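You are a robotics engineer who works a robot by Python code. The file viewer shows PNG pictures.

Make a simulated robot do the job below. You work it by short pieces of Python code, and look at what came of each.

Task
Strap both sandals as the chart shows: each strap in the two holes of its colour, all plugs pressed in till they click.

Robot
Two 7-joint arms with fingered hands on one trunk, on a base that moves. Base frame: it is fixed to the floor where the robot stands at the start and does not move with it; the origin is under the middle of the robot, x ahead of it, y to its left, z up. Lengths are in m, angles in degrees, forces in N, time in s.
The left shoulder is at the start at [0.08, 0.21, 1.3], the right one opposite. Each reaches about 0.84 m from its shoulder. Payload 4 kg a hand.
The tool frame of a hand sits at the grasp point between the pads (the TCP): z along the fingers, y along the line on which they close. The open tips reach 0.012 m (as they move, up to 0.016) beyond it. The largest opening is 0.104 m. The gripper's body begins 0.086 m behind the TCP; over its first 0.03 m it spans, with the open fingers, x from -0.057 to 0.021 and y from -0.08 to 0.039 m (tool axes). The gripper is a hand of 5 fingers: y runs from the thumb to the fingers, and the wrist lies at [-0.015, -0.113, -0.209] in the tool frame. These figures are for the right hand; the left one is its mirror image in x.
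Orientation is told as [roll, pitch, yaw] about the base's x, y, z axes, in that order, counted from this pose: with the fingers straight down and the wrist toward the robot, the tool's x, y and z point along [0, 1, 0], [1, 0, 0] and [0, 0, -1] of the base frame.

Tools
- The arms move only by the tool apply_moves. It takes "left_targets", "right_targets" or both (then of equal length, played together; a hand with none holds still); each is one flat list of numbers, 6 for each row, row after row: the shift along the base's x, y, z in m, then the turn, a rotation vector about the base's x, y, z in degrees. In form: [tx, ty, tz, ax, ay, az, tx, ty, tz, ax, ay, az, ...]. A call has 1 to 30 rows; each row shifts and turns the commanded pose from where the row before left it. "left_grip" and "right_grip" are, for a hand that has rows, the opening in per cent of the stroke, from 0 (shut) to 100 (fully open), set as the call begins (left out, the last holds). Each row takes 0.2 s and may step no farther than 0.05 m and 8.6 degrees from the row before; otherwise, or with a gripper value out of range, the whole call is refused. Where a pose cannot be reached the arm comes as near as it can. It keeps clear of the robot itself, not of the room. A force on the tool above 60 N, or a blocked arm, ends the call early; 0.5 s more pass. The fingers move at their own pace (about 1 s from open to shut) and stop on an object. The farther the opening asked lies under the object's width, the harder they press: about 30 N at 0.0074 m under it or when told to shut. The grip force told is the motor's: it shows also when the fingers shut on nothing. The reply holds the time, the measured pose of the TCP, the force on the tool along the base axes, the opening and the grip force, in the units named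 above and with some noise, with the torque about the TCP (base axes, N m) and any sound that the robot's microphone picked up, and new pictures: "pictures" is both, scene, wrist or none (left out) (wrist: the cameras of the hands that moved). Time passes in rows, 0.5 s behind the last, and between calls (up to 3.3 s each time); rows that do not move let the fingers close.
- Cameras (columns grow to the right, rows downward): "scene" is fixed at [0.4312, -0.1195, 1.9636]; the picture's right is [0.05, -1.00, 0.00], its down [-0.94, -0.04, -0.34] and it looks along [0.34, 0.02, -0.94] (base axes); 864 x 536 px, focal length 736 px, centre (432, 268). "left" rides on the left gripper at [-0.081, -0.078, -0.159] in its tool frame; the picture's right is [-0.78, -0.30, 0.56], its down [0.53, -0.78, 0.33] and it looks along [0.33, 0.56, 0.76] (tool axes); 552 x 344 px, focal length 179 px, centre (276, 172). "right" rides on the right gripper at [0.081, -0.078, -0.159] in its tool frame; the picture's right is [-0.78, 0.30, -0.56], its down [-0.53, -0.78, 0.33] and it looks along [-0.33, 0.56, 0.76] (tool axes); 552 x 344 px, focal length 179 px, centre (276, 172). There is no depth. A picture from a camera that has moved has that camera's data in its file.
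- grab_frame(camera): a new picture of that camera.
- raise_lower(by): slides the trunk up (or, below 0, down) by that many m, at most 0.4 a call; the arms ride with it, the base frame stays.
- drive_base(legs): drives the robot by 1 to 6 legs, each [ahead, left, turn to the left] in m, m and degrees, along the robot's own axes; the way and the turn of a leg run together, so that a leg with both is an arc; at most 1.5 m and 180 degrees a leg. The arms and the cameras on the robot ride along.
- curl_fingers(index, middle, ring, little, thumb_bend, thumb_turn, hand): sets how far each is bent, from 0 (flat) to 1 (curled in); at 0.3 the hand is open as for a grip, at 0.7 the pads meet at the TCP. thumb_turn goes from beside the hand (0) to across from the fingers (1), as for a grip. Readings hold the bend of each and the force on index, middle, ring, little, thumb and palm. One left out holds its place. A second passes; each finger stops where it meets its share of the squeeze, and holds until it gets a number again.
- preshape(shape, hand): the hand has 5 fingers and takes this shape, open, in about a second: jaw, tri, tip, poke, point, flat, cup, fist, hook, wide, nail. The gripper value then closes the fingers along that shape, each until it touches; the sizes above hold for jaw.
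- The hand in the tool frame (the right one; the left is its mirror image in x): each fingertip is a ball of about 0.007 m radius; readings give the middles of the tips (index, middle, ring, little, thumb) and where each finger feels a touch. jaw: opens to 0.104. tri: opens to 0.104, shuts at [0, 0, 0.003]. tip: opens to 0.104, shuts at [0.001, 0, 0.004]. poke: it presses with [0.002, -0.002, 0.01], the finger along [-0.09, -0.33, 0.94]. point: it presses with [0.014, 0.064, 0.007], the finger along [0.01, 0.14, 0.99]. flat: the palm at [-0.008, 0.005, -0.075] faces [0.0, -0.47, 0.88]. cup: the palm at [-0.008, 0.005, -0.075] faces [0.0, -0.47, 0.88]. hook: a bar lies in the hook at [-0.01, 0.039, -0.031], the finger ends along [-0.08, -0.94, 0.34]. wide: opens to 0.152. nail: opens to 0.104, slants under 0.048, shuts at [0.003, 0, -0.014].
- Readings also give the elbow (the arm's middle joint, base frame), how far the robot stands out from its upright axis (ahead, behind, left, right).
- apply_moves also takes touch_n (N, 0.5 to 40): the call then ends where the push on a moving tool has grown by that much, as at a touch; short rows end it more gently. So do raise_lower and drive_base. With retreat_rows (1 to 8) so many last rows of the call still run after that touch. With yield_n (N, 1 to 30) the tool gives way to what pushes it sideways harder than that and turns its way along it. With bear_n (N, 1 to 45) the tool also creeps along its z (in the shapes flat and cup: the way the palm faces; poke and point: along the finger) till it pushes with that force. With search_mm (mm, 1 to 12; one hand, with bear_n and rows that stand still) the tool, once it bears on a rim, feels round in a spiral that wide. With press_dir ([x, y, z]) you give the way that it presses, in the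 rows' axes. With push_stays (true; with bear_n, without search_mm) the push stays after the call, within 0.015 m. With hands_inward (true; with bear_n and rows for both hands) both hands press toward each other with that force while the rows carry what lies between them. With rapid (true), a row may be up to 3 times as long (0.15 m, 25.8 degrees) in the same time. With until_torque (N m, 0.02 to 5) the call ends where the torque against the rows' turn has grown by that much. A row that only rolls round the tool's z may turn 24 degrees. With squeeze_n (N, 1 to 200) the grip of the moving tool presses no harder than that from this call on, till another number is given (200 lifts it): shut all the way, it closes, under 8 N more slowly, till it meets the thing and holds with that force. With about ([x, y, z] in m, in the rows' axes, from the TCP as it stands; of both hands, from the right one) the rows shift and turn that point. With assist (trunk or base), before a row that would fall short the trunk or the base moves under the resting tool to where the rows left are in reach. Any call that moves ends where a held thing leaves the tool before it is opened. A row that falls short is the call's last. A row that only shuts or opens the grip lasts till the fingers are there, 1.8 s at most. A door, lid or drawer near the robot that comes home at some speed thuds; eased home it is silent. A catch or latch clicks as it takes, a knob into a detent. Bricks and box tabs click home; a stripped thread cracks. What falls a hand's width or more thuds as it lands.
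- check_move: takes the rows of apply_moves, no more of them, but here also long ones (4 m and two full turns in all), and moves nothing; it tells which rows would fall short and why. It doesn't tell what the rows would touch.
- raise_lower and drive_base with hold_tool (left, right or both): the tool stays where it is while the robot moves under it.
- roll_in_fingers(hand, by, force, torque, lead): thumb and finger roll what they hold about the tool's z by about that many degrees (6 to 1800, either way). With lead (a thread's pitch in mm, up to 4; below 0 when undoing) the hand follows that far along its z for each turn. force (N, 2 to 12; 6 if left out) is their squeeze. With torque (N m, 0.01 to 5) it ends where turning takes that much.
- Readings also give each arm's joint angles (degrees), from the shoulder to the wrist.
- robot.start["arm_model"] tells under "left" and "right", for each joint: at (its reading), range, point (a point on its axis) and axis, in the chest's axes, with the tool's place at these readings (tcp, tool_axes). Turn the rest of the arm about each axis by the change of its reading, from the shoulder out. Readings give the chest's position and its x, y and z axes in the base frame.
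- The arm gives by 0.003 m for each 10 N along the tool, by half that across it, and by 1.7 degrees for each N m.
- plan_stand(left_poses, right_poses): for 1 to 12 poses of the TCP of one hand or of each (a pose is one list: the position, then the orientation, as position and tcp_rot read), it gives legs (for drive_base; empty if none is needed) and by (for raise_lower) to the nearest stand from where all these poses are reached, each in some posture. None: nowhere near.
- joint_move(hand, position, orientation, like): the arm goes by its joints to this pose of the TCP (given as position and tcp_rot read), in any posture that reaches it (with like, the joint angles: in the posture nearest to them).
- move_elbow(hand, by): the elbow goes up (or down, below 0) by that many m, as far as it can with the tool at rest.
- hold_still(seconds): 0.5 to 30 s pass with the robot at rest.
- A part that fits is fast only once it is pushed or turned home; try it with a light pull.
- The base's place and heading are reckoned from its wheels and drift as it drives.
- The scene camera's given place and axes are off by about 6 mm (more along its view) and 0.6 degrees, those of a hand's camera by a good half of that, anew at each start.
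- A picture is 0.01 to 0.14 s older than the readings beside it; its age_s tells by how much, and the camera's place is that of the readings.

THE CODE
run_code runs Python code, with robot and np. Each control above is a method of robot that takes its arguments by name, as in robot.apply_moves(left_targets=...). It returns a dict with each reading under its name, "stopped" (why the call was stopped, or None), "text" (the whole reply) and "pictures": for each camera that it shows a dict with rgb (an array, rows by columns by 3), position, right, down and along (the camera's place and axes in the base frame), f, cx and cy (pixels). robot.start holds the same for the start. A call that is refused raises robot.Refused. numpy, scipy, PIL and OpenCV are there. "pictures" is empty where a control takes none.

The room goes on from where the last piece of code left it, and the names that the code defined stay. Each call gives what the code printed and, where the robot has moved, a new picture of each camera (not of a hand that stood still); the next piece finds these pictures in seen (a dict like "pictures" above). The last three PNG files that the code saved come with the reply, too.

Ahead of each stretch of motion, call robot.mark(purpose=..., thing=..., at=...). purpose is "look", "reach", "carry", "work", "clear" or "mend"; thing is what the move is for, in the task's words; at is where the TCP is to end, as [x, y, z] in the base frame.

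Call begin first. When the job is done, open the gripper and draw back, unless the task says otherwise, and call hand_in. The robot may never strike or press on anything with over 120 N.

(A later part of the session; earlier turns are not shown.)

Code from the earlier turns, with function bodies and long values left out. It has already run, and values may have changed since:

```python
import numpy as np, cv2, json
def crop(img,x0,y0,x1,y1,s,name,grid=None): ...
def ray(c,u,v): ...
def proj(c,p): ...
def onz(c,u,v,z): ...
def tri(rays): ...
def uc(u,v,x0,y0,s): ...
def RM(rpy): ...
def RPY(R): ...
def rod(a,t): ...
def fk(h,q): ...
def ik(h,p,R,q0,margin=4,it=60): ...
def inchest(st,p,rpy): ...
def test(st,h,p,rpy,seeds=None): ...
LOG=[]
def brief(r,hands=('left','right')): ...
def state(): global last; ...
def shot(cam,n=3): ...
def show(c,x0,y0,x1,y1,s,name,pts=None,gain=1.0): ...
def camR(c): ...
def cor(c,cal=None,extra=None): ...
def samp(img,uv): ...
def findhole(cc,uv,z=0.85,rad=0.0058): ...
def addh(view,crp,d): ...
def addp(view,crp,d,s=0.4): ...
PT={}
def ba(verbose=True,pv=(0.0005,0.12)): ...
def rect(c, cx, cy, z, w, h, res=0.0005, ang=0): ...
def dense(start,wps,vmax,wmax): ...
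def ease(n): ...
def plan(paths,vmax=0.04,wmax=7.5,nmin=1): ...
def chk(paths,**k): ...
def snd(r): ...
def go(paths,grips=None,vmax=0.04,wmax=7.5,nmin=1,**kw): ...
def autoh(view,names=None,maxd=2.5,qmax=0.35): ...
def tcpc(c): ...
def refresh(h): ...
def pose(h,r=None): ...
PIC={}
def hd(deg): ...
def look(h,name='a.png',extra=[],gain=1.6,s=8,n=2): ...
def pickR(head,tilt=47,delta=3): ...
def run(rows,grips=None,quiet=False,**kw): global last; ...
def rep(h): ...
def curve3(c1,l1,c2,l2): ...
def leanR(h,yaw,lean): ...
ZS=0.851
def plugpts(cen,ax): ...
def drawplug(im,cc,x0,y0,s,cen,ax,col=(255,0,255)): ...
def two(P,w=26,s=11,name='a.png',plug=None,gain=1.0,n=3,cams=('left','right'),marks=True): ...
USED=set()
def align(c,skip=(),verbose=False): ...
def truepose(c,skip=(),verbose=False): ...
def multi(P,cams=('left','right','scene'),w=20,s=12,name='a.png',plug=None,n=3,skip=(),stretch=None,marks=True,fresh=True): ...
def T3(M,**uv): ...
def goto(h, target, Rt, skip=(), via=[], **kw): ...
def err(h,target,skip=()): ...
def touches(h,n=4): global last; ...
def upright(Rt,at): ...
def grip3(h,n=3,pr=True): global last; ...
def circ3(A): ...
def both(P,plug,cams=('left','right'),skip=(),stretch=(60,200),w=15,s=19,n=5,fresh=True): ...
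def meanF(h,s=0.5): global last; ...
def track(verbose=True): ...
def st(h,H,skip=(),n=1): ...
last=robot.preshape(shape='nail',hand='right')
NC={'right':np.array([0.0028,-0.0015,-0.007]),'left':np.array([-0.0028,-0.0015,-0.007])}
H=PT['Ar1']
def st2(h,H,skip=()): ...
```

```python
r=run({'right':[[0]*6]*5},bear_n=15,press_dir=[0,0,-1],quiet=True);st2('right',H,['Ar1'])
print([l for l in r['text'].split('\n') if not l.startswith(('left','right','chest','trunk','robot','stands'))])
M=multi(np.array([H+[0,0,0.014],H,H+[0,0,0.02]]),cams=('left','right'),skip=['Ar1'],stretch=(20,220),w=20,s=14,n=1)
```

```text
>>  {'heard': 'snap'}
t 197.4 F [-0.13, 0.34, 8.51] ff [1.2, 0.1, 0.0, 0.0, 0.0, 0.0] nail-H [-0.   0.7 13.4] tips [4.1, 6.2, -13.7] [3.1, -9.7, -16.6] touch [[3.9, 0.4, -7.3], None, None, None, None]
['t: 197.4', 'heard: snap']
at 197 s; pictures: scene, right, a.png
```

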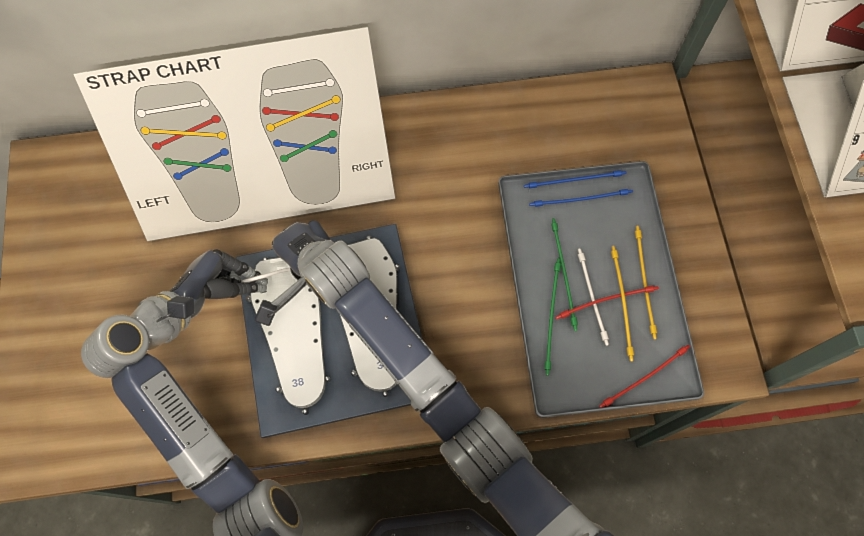

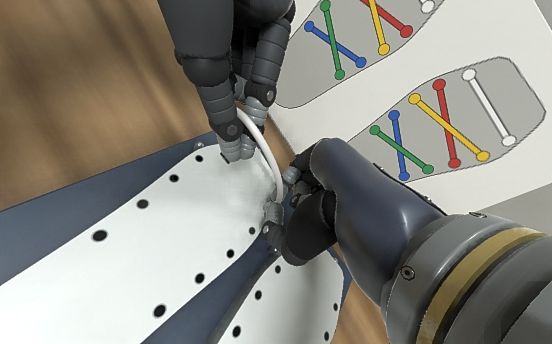

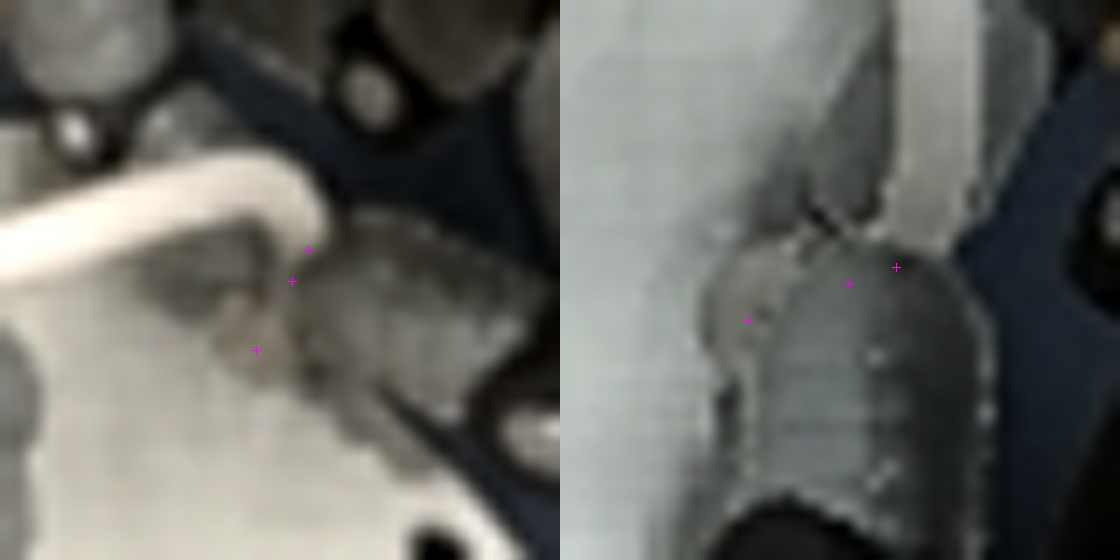

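```python
USED.add('Ar1')
robot.mark(purpose='work',thing='white strap plug',at=(pose('right')[0]+[0,0,0.008]).tolist())
r=run({'right':[[0,0,0.004,0,0,0]]*3+[[0]*6]*2},quiet=True);st2('right',H)
p,Rr=pose('right');pl,Rl=pose('left')
robot.mark(purpose='clear',thing='white strap',at=[0.80,0.02,0.95])
r=go({'right':[(p+[0.002,-0.002,0.004],Rr),(p+[0.012,-0.02,0.04],Rr),(np.array([0.81,0.02,0.95]),leanR('right',55,10))]},{'right':30},vmax=0.03,wmax=5)
r=go({'left':[(pl+[0,0.001,0.001],Rl),(pl+[-0.003,0.02,0.02],Rl),(np.array([0.78,0.25,0.96]),leanR('left',10,25))]},{'left':50},vmax=0.015,wmax=5)
```

```text
t 198.6 F [-0.86, 1.6, -0.06] ff [0.0, 0.1, 0.0, 0.0, 0.0, 0.0] nail-H [-0.5 -0.2 17. ] tips [4.3, 6.6, -13.2] [1.7, -10.1, -15.8] touch None
t200.3 right [0.8117 0.0176 0.9524] [10.2  0.1 54.9] F [0.5, -0.2, -0.8] w 0.031 gf 0.0 tips [2.3, 23.3, -14.3] [1.4, -23.0, -14.8] ff [0.1, 0.1, 0.1, 0.0, 0.0, 0.0] touch None
t202.4 left [0.7836 0.2491 0.9583] [-25.1  -0.2  10. ] F [0.4, 0.4, 0.5] w 0.0514 gf 0.0 tips [-0.1, 33.8, 4.7] [-0.6, -34.7, 2.9] ff [0.1, 0.1, 0.0, 0.0, 0.1, 0.1] touch None
at 202 s; pictures: scene, right, left
```

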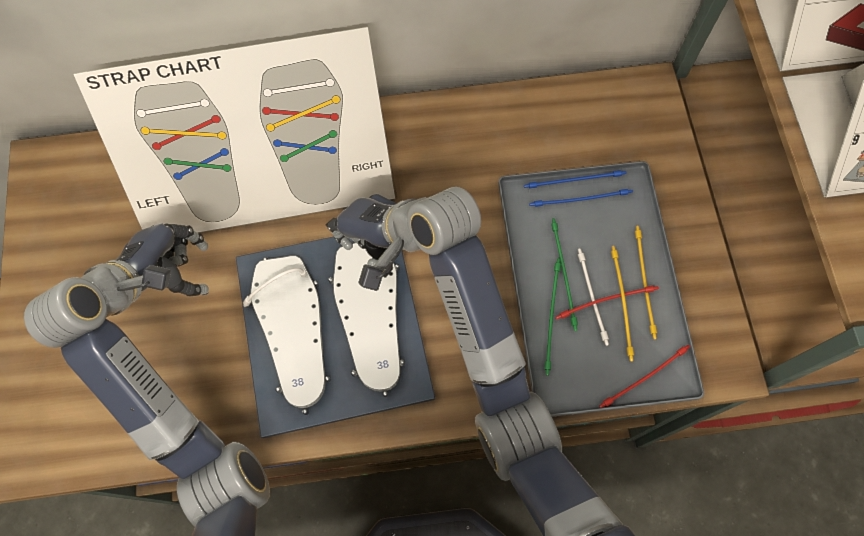

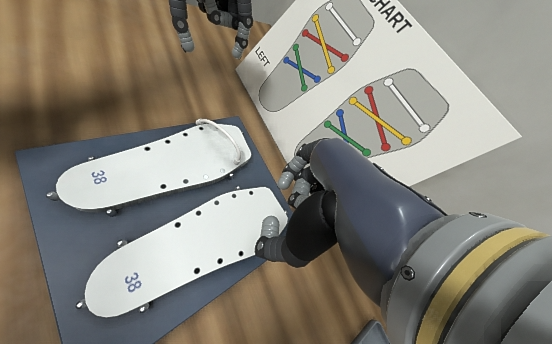

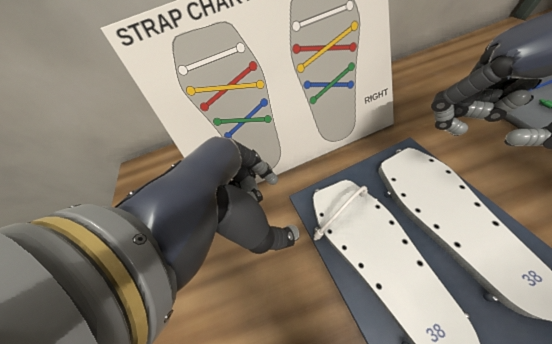

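```python
track()
M=multi(np.array([[0.785,0.165,0.875]]),skip=['Al1','Al2'],stretch=(40,250),w=40,s=7,marks=False,n=4)
```

```text
A 9 holes; shift [1.2 0.2] turn 0.25; B 8 holes; shift [0. 0.] turn 0.02;
at 202 s; pictures: a.png
```

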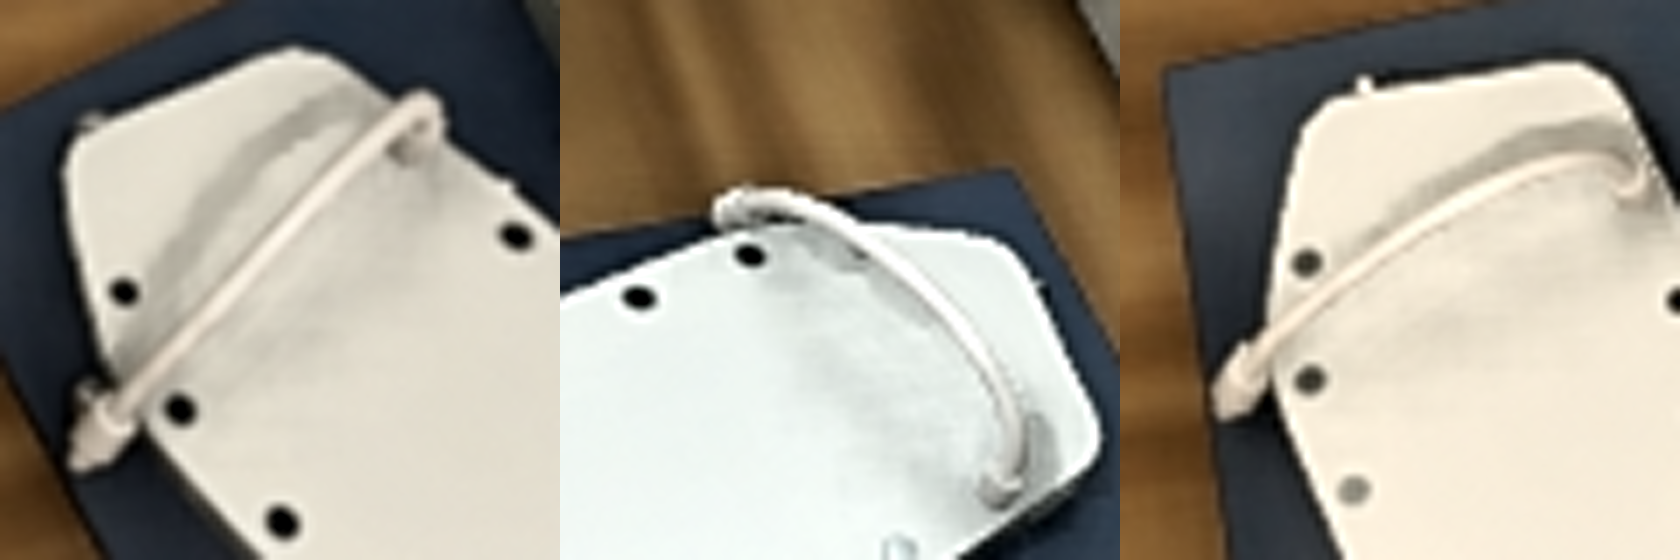

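```python
top=T3(M,left=(116,416),scene=(1247,366));bot=T3(M,left=(92,446),scene=(1230,398));tip=T3(M,left=(74,468),scene=(1221,415))
print(top,bot,tip);ax=tip[0]-top[0];print(np.linalg.norm(ax),ax/np.linalg.norm(ax))
f=lambda h,L:[uc(p[0]-M[h]['off'],p[1],*M[h]['crop']) for p in L]
l1=f('scene',[(1637,185),(1620,160),(1590,157),(1540,166),(1480,192),(1420,228),(1360,270),(1300,320),(1260,355)])
l2=f('right',[(1003,488),(1015,460),(1012,420),(990,372),(955,322),(915,280),(870,243),(820,212),(775,198),(745,203)])
Q=curve3(M['scene'],l1,M['right'],l2);print(np.c_[Q,np.hypot(*(Q-PT['Ar1'])[:,:2].T),Q[:,2]-ZS])
print('top rel',np.hypot(*(top[0]-PT['Ar1'])[:2]),top[0][2]-ZS)
from scipy.optimize import minimize
def droop(L,k,th0=90,m=0.055,n=24,end=None):
    # k = EI/w (m^3); m = plug weight in metres of cord
    ds=L/n
    def xy(th):
        return np.cumsum(ds*np.cos(th)),np.cumsum(ds*np.sin(th))
    def E(th):
        x,z=xy(th);a=np.r_[np.radians(th0),th];d=np.diff(a);w=np.r_[2,np.ones(n-1)]
        return 1e3*(k/2*np.sum(w*d*d)/ds+ds*np.sum(z-ds*np.sin(th)/2)+m*(z[-1]+0.009*np.sin(th[-1])))
    th=minimize(E,np.radians(np.linspace(th0-5,-60,n)),method='BFGS').x;x,z=xy(th);return x,z,np.degrees(th[-1])
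for k in(1.5e-4,2e-4,2.5e-4,3e-4,4e-4):
    x,z,a=droop(0.1215,k);x2,z2,a2=droop(0.153,k);print(k,'white end',x[-1].round(3),(z[-1]+.014).round(3),round(a),'peak',(z.max()+.014).round(3),'| long',x2[-1].round(3),(z2[-1]+.014).round(3),round(a2))
```

```text
(array([0.7697, 0.2026, 0.8546]), [0.0006, 0.0006]) (array([0.7661, 0.2086, 0.8433]), [0.0002, 0.0002]) (array([0.7644, 0.213 , 0.8335]), [0.0001, 0.0001])
0.02399612689363634 [-0.2184  0.4298 -0.8761]
[[0.7855 0.0994 0.9493 0.0386 0.0983]
 [0.8092 0.1152 0.8963 0.0101 0.0453]
 [0.817  0.1267 0.8747 0.0054 0.0237]
 [0.813  0.1367 0.8788 0.016  0.0278]
 [0.803  0.1471 0.8878 0.0295 0.0368]
 [0.7941 0.1593 0.888  0.0445 0.037 ]
 [0.7845 0.172  0.8849 0.0604 0.0339]
 [0.7755 0.1866 0.8743 0.0775 0.0233]
 [0.7715 0.1986 0.8597 0.0898 0.0087]]
top rel 0.09423724906369559 0.003551079486288633
0.00015 white end 0.073 -0.037 -72 peak 0.032 | long 0.066 -0.078 -84
0.0002 white end 0.084 -0.02 -61 peak 0.035 | long 0.078 -0.066 -79
0.00025 white end 0.092 -0.003 -49 peak 0.039 | long 0.089 -0.055 -73
0.0003 white end 0.098 0.015 -37 peak 0.044 | long 0.098 -0.043 -67
0.0004 white end 0.098 0.053 -10 peak 0.058 | long 0.113 -0.018 -54
at 202 s; pictures: none, as the robot has not moved
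```

```python
Atop=top[0];Aax=ax/np.linalg.norm(ax)
Rg=leanR('left',27,-22)
G=Atop-0.004*Aax;pg=G-Rg@NC['left']
robot.mark(purpose='reach',thing='white strap, free plug',at=pg.tolist())
last=robot.preshape(shape='nail',hand='left');refresh('left');refresh('right')
paths={'left':[(pg-0.035*Rg[:,2]+[0,0.012,0.012],leanR('left',22,-8)),(pg-0.022*Rg[:,2]+[0,0.004,0.003],Rg)],'right':[(np.array([0.83,-0.10,0.96]),leanR('right',72,5))]}
r=go(paths,{'left':16},vmax=0.025,wmax=7)
M=multi(np.array([Atop]),skip=['Al1','Al2'],stretch=(20,230),w=22,s=11,n=3,plug=(Atop+0.007*Aax,Aax),marks=False)
```

```text
t207.5 left [0.772  0.2014 0.8759] [22.1 -0.2 27.1] F [-0.3, -0.1, 0.1] w 0.0173 gf 0.1 tips [-2.3, 16.2, -13.6] [-1.7, -16.4, -15.3] ff [0.0, 0.0, 0.0, 0.0, 0.0, 0.0] touch None
t207.5 right [ 0.8291 -0.098   0.959 ] [ 5.2 -0.3 72. ] F [0.0, -0.5, 0.3] w 0.031 gf 0.1 tips [2.3, 23.3, -14.3] [1.4, -23.0, -14.8] ff [0.0, 0.0, 0.0, 0.1, 0.1, 0.1] touch None
at 208 s; pictures: scene, right, left, a.png
```

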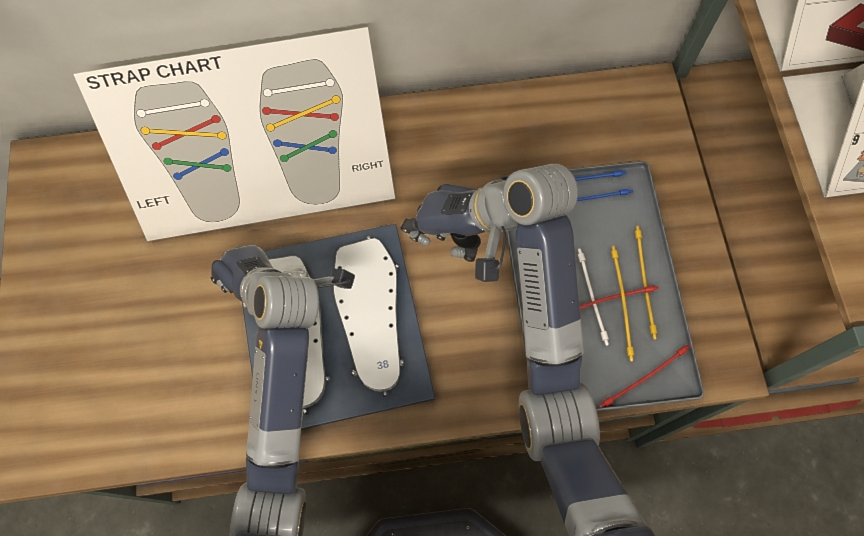

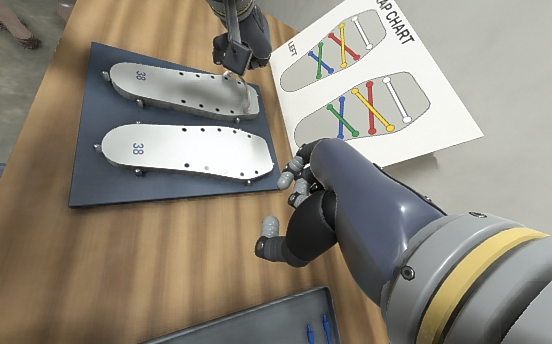

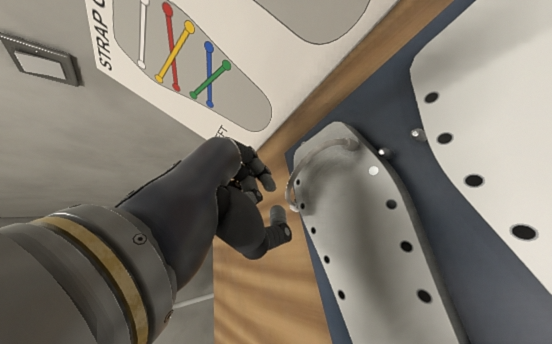

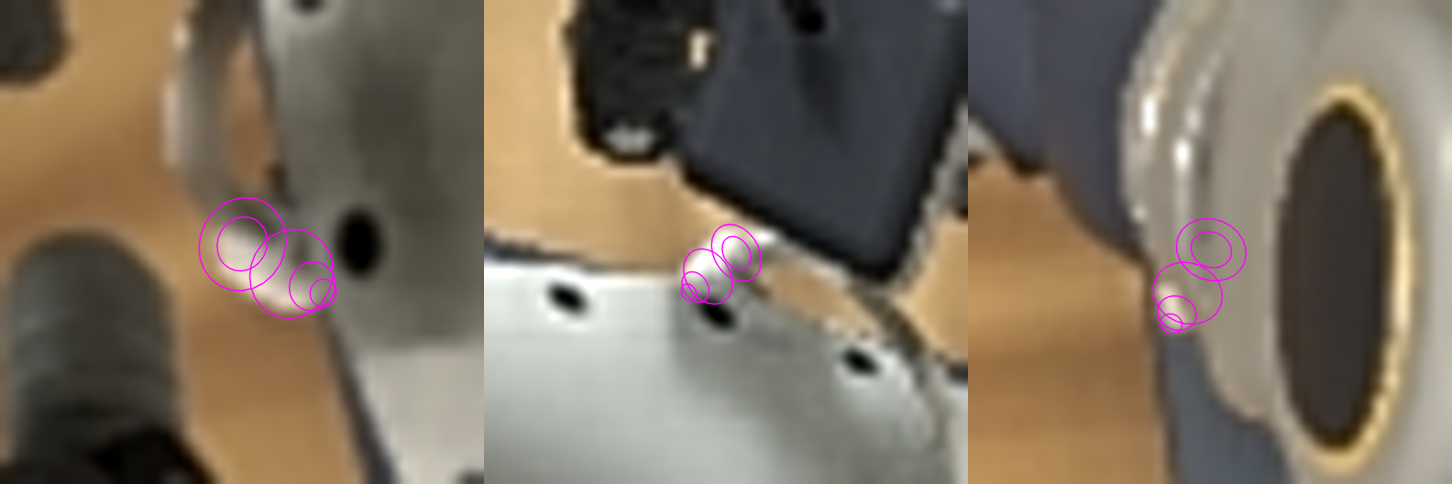

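```python
r=goto('left',pg,Rg,['Al1','Al2'],vmax=0.005,touch_n=3)
e=err('left',pg,['Al1','Al2'])
r=run({'left':[np.r_[e*(np.linalg.norm(e)>0.0009)*(not r['stopped']),0,0,0],[0]*6]},{'left':0},squeeze_n=3)
M=multi(np.array([Atop]),cams=('left','right'),skip=['Al1','Al2'],stretch=(10,200),w=22,s=13,n=2,marks=True)
```

```text
t209.3 left [0.7701 0.2083 0.8511] [22.   0.5 27.1] F [0.3, -1.2, 0.7] w 0.0173 gf 0.1 tips [-2.3, 16.2, -13.6] [-1.7, -16.4, -15.3] ff [0.1, 0.0, 0.0, 0.0, 0.0, 0.0] touch None
left to go (mm) [-0.3 -1.1  0. ]
t210.2 left [0.7686 0.2081 0.8526] [22.   0.4 27. ] F [-0.9, 0.5, -0.9] w 0.0027 gf 0.0 tips [-3.5, 6.6, -13.0] [-2.2, -10.7, -15.0] ff [0.1, 0.0, 0.0, 0.0, 0.0, 0.0] touch None
at 211 s; pictures: scene, left, a.png
```

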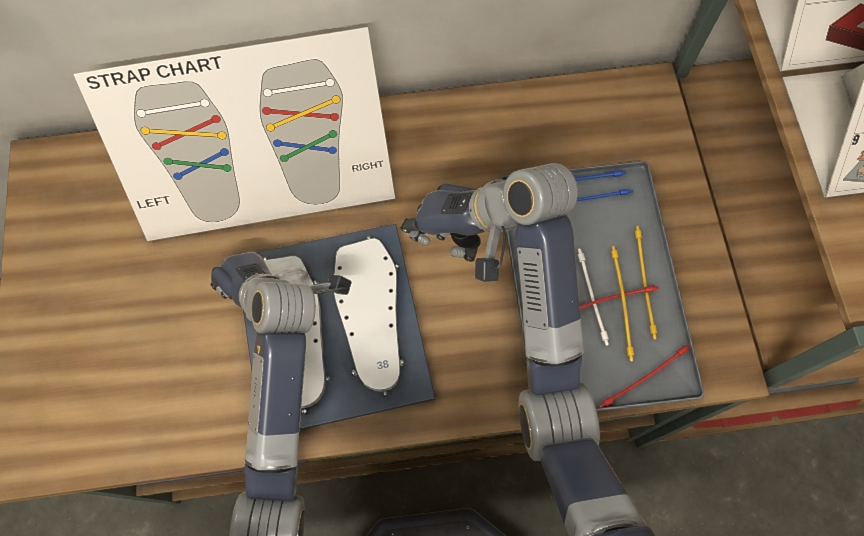

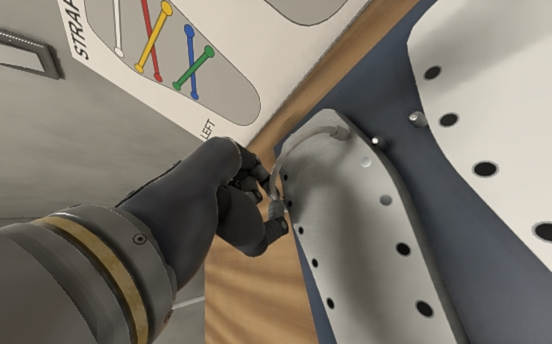

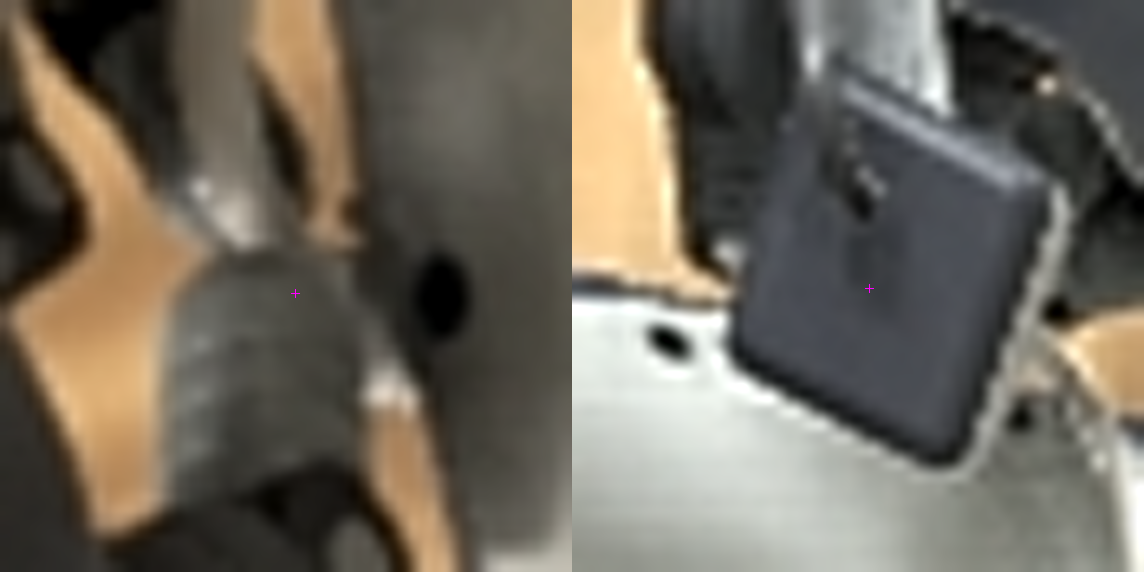

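```python
H=PT['Al1'];Ru=leanR('left',20,5)
pg=H+[0,0,0.034]-Ru@NC['left']
pt,Rt=truepose(PIC['left'],['Al1'])
robot.mark(purpose='carry',thing='white strap, free plug',at=pg.tolist())
r=goto('left',pg,Ru,['Al1'],via=[(pt+[0,0.002,0.016],Rt),(pt+[0.008,-0.002,0.030],leanR('left',25,-12))],vmax=0.008,wmax=5)
M=multi(np.array([H+[0,0,0.015],H]),cams=('left','right'),skip=['Al1'],stretch=(30,230),w=18,s=16,n=3,marks=True)
e=err('left',pg,['Al1'])
```

```text
t213.1 left [0.7971 0.1975 0.8779] [-5.1 -0.1 19.8] F [0.0, 1.0, -0.7] w 0.0 gf 2.9 tips [-3.8, 5.3, -13.3] [-1.8, -9.6, -15.0] ff [0.0, 0.1, 0.1, 0.0, 0.0, 0.0] touch None
left to go (mm) [ 0.5 -0.2  0.4]
at 213 s; pictures: scene, left, a.png
```

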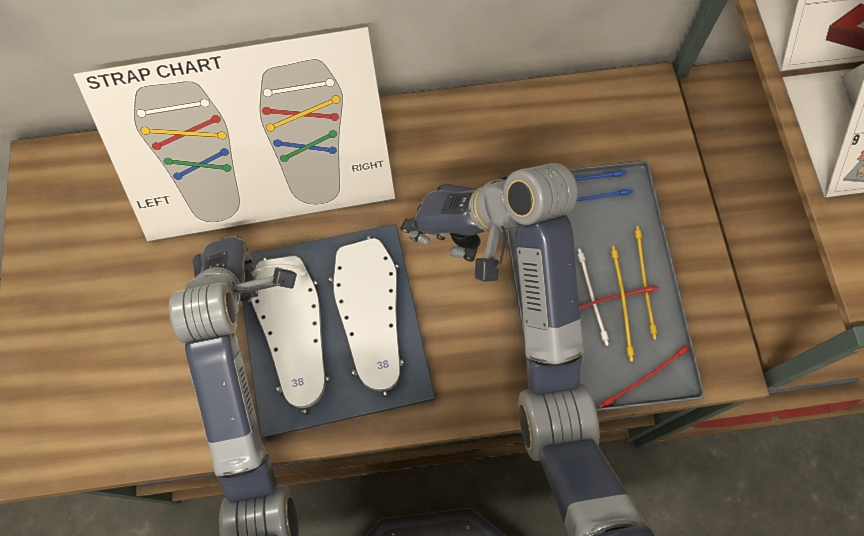

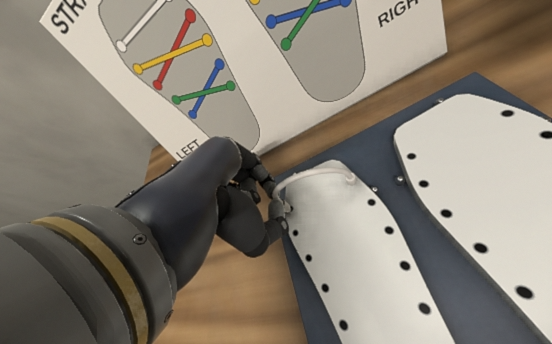

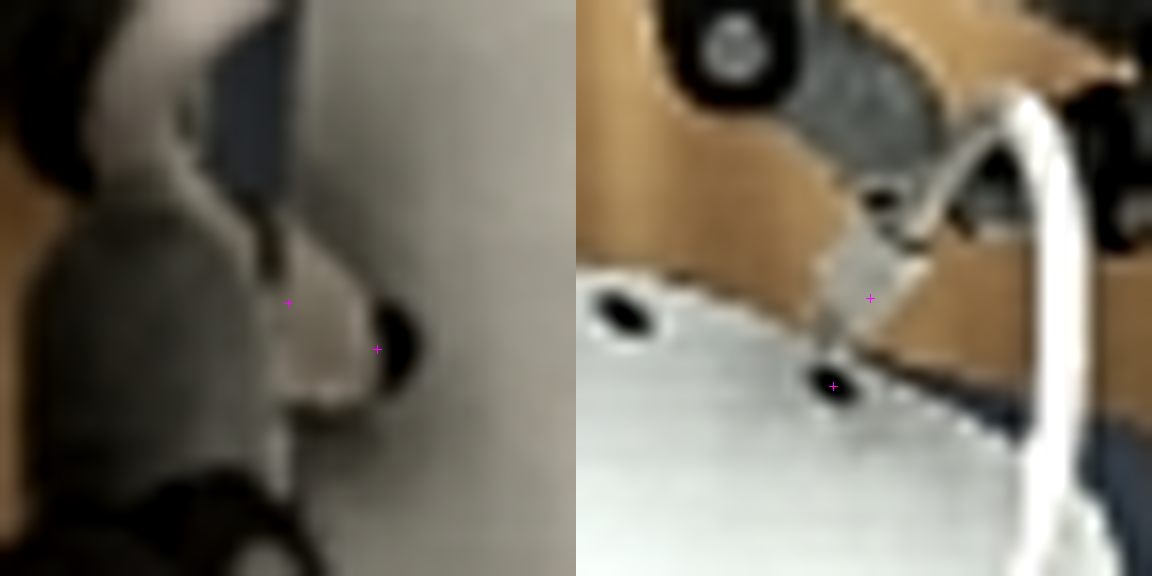

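```python
t=T3(M,left=(232,272),right=(893,243));b=T3(M,left=(298,330),right=(845,309));print(t[1],(t[0]-H)*1000,b[1],(b[0]-H)*1000)
ax=b[0]-t[0];print(np.linalg.norm(ax));ax/=np.linalg.norm(ax);cen=(t[0]+b[0])/2;print(ax,'tip',(cen+.017*ax-H)*1000)
M=both(np.array([H+[0,0,0.015]]),(cen,ax),skip=['Al1'],w=13,s=18,fresh=False,stretch=(30,220))
```

```text
[0.0001, 0.0001] [-0.0065 -0.3133 24.0987] [0.0006, 0.0006] [-1.6056  0.8645 11.3564]
0.012896109848473431
[-0.124   0.0913 -0.9881] tip [-2.9141  1.8282  0.9303]
at 213 s; pictures: a.png
```

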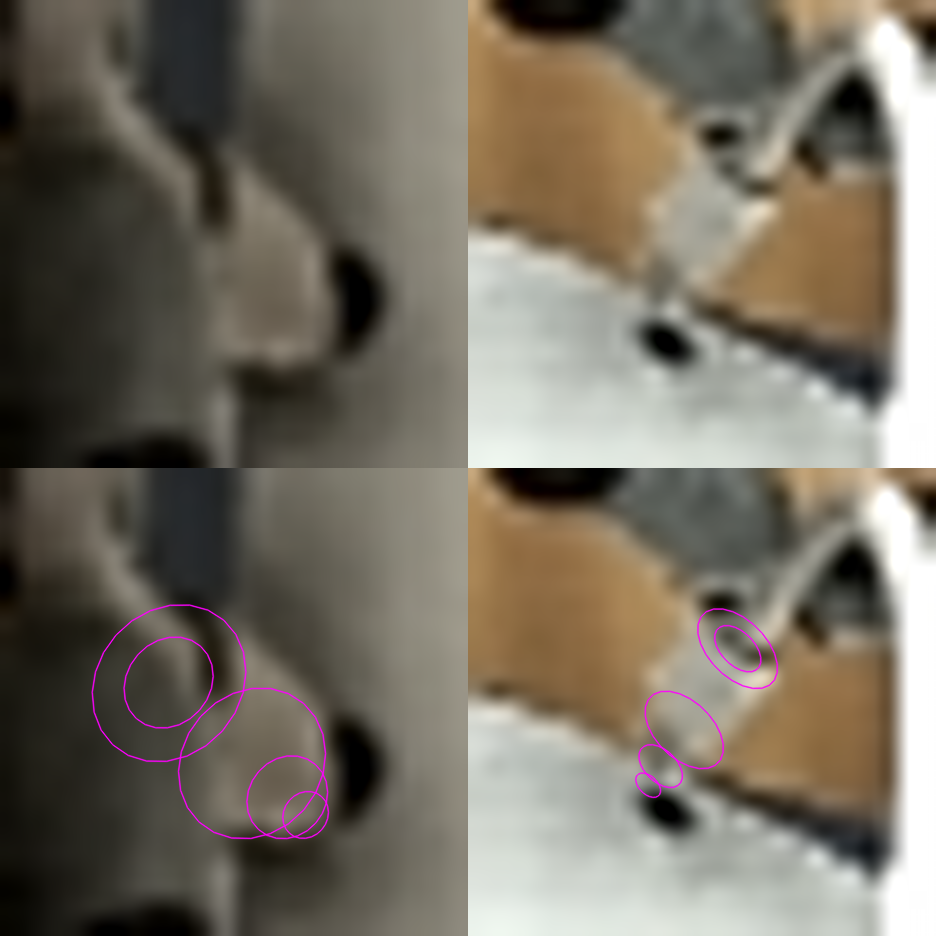

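```python
r=run({'left':[[0.0012,-0.0006,0.001,0,0,0],[0.0013,-0.0008,0,0,0,0],[0]*6,[0,0,-0.002,0,0,0],[0,0,-0.002,0,0,0],[-0.0006,0.0004,-0.002,0,0,0],[-0.0006,0.0004,-0.001,0,0,0]]},quiet=True);st2('left',H,['Al1'])
M=both(np.array([H+[0,0,0.015]]),(H+[0,0,0.0135],np.array([0,0,-1.])),skip=['Al1'],w=13,s=18,stretch=(30,220),n=3)
```

```text
t 215.0 F [0.1, 0.4, -0.6] ff [0.0, 0.0, 0.0, 0.0, 0.0, 0.0] nail-H [ 0.7  0.1 27.1] tips [-3.8, 5.3, -13.3] [-1.8, -9.6, -15.0] touch None
at 215 s; pictures: scene, left, a.png
```

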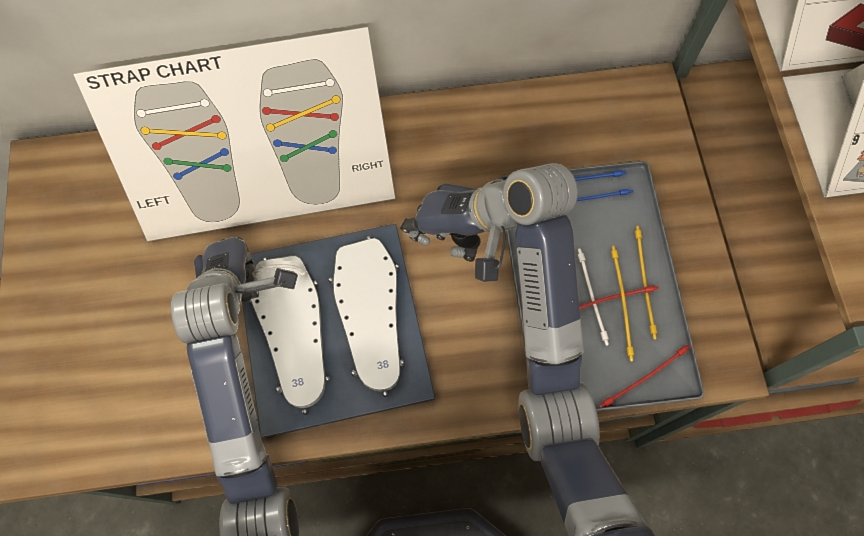

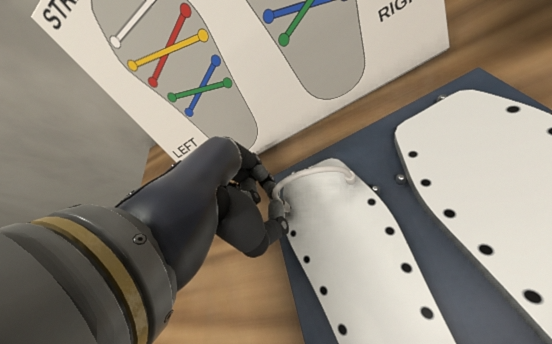

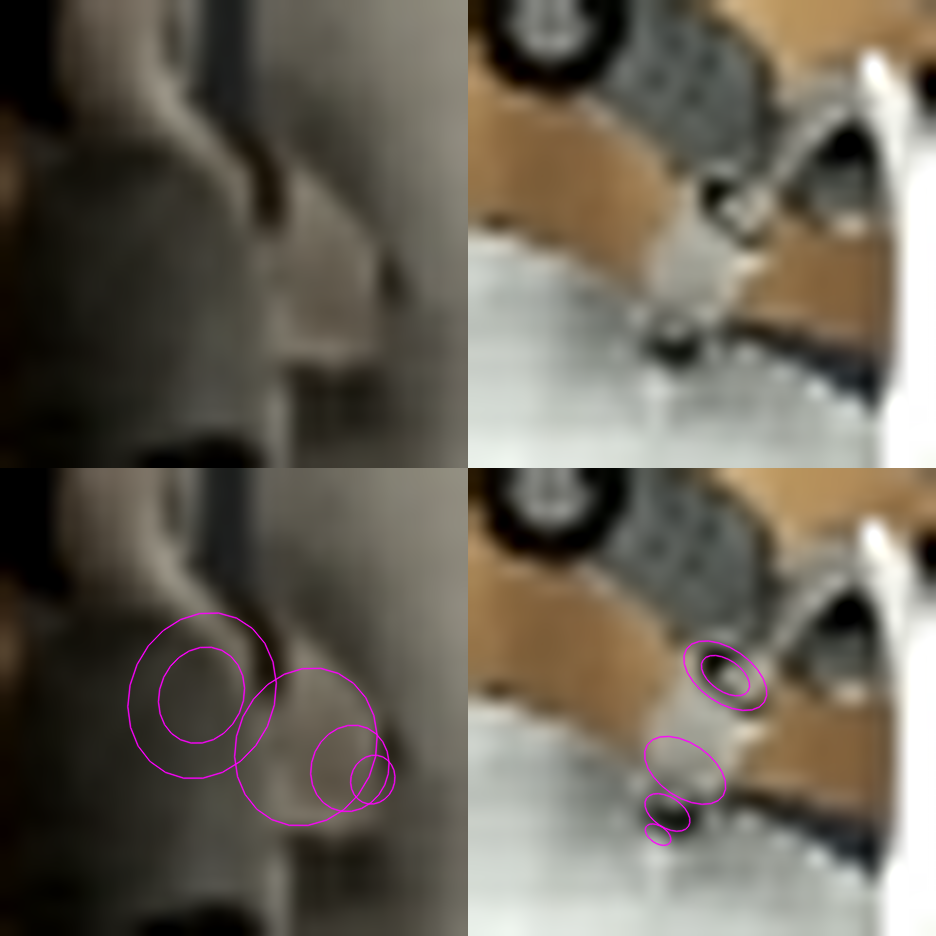

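```python
robot.mark(purpose='work',thing='white strap, free plug',at=(H+[0,0,0.007]).tolist())
r=run({'left':[[-0.0002,0,-0.0015,0,0,0]]*5},touch_n=4,quiet=True);st2('left',H,['Al1'])
M=both(np.array([H+[0,0,0.015]]),(H+[0,0,0.0125],np.array([0,0,-1.])),skip=['Al1'],w=13,s=18,stretch=(30,220),n=2)
```

```text
>> stopped in row 5 (left hand): the force on the tool changed by as much as was asked; the commanded pose now li {}
t 217.0 F [-0.1, -0.1, 1.6] ff [0.0, 0.0, 0.0, 0.0, 0.0, 0.0] nail-H [-0.1  0.  23.4] tips [-4.4, 4.6, -12.5] [-1.8, -9.6, -15.0] touch None
at 217 s; pictures: scene, left, a.png
```

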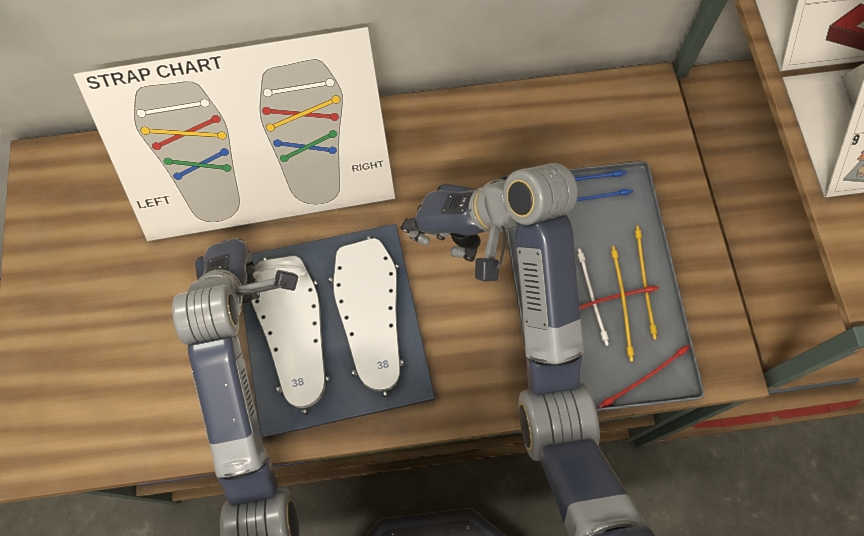

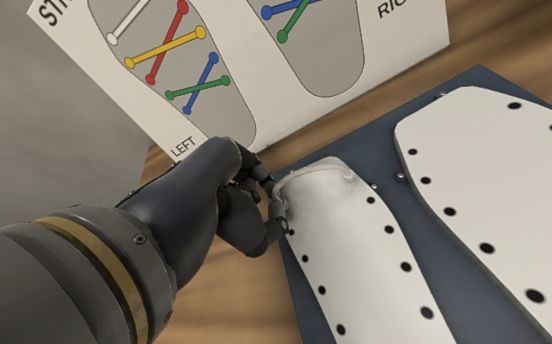

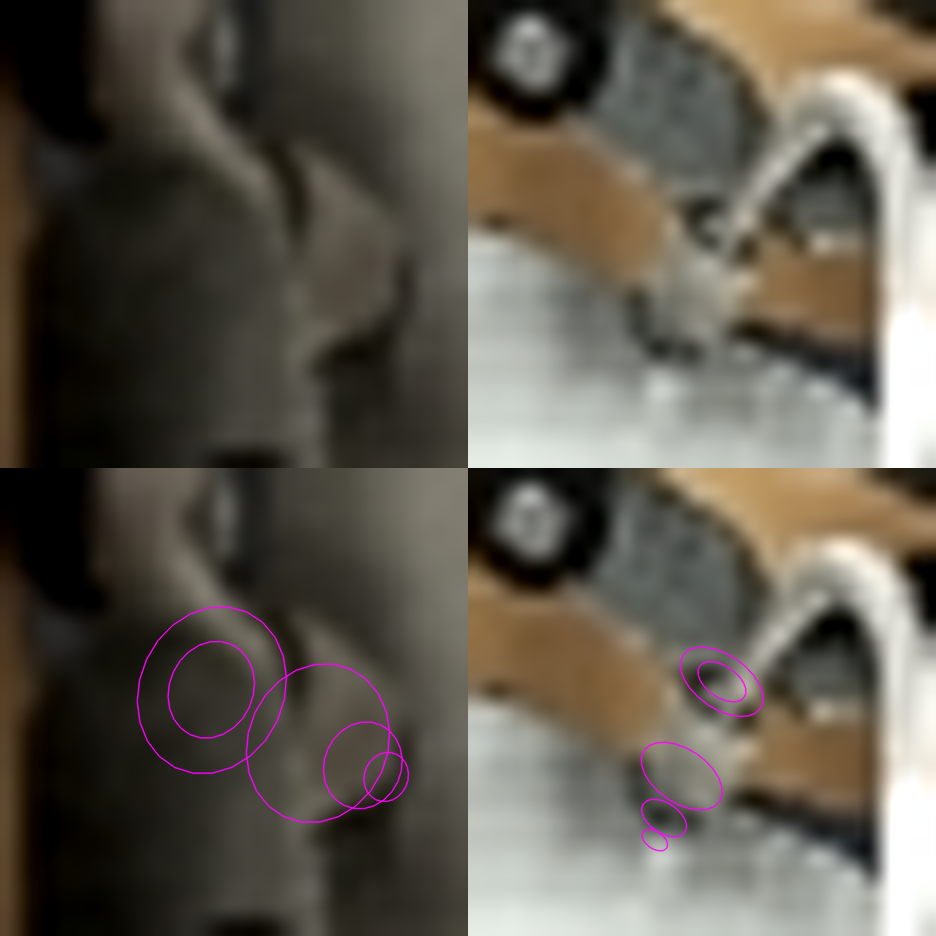

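```python
r=run({'left':[[0]*6]*5},bear_n=15,press_dir=[0,0,-1],quiet=True);st2('left',H,['Al1'])
M=both(np.array([H+[0,0,0.012]]),(H+[0,0,0.007],np.array([0,0,-1.])),skip=['Al1'],w=13,s=18,stretch=(10,200),n=2)
```

```text
t 218.3 F [0.24, -0.03, 7.41] ff [0.1, 0.0, 0.1, 0.0, 3.4, 0.1] nail-H [ 1.   0.2 16.1] tips [-4.1, 4.6, -13.7] [-2.7, -10.8, -16.4] touch [None, None, None, None, [2.0, -6.3, -9.2]]
at 218 s; pictures: scene, left, a.png
```

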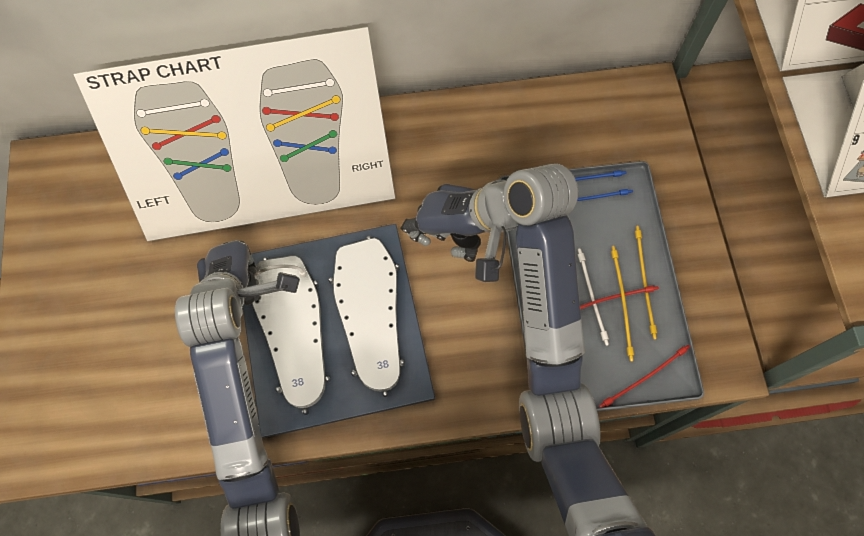

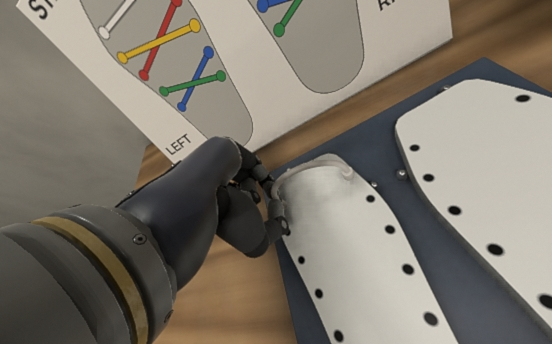

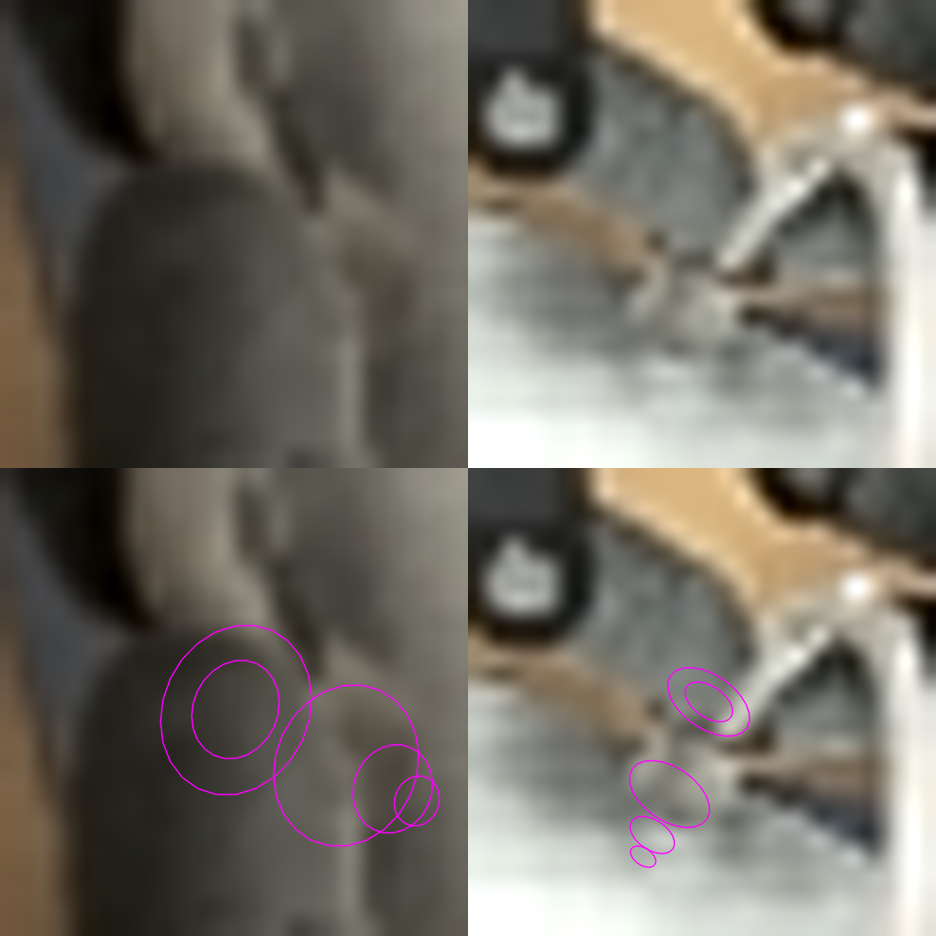

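```python
r=run({'left':[[0]*6]*8},bear_n=15,press_dir=[0,0,-1],quiet=True);st2('left',H,['Al1']);print(last['left_contact_force'])
M=both(np.array([H+[0,0,0.012]]),(H+[0,0,0.007],np.array([0,0,-1.])),skip=['Al1'],w=13,s=18,stretch=(10,200),n=2)
```

```text
t 220.2 F [-0.7, -0.36, 12.9] ff [0.1, 0.0, 0.0, 0.0, 0.9, 0.1] nail-H [ 1.3  0.1 12. ] tips [-3.7, 4.9, -15.0] [-3.1, -10.0, -17.0] touch [None, None, None, None, [1.5, -4.5, -8.9]]
[-2.0, -0.9, 14.8]
at 220 s; pictures: scene, a.png
```

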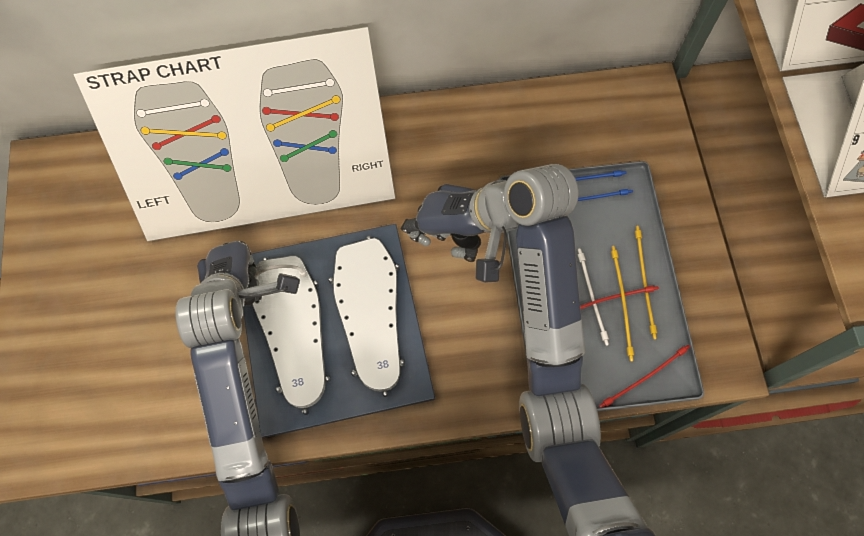

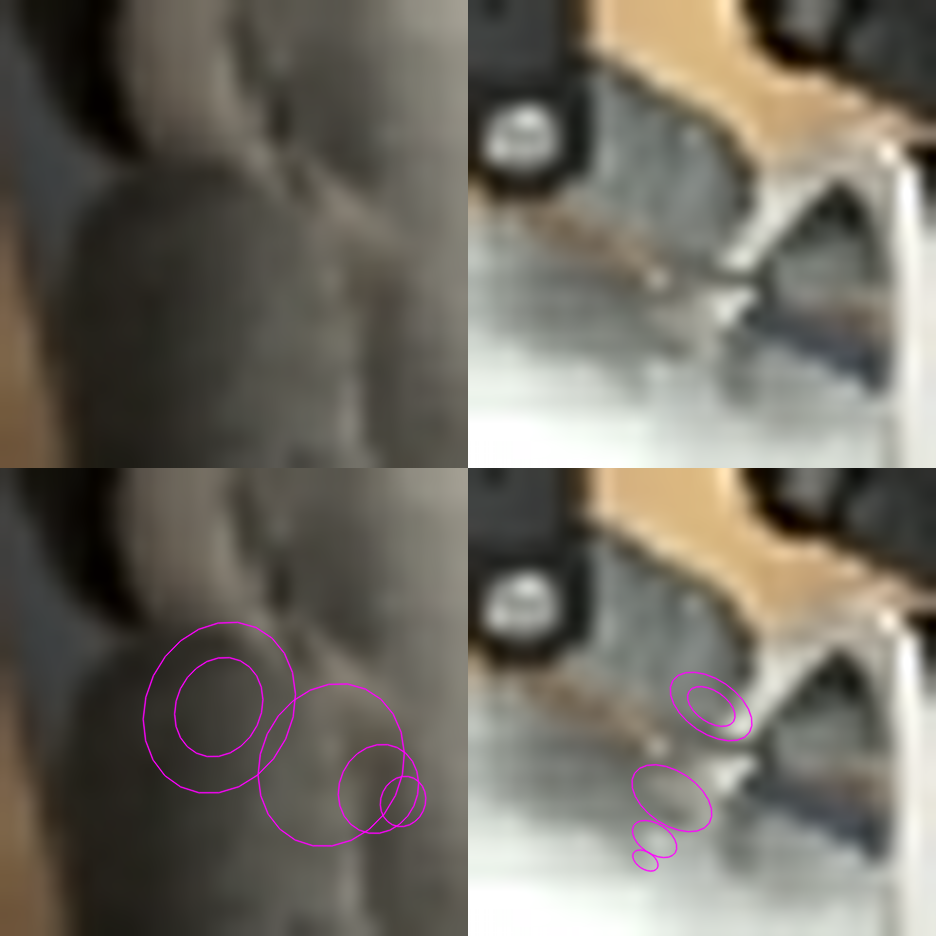

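```python
print([(l['t'],l.get('heard')) for l in LOG[-6:]])
track();H=PT['Al1']
M=multi(np.array([H+[0,0,0.012],H,PT['Al2'],PT['Ar1'],PT['Ar1']+[0,0,0.014]]),cams=('left','right'),skip=['Al1'],stretch=(10,220),w=36,s=10,n=4)
```

```text
[(210.2, None), (213.1, None), (215.0, None), (217.0, None), (218.3, None), (220.2, None)]
A 7 holes; shift [1.2 0.3] turn 0.21; B 10 holes; shift [-0.  0.] turn -0.01;
at 220 s; pictures: a.png
```

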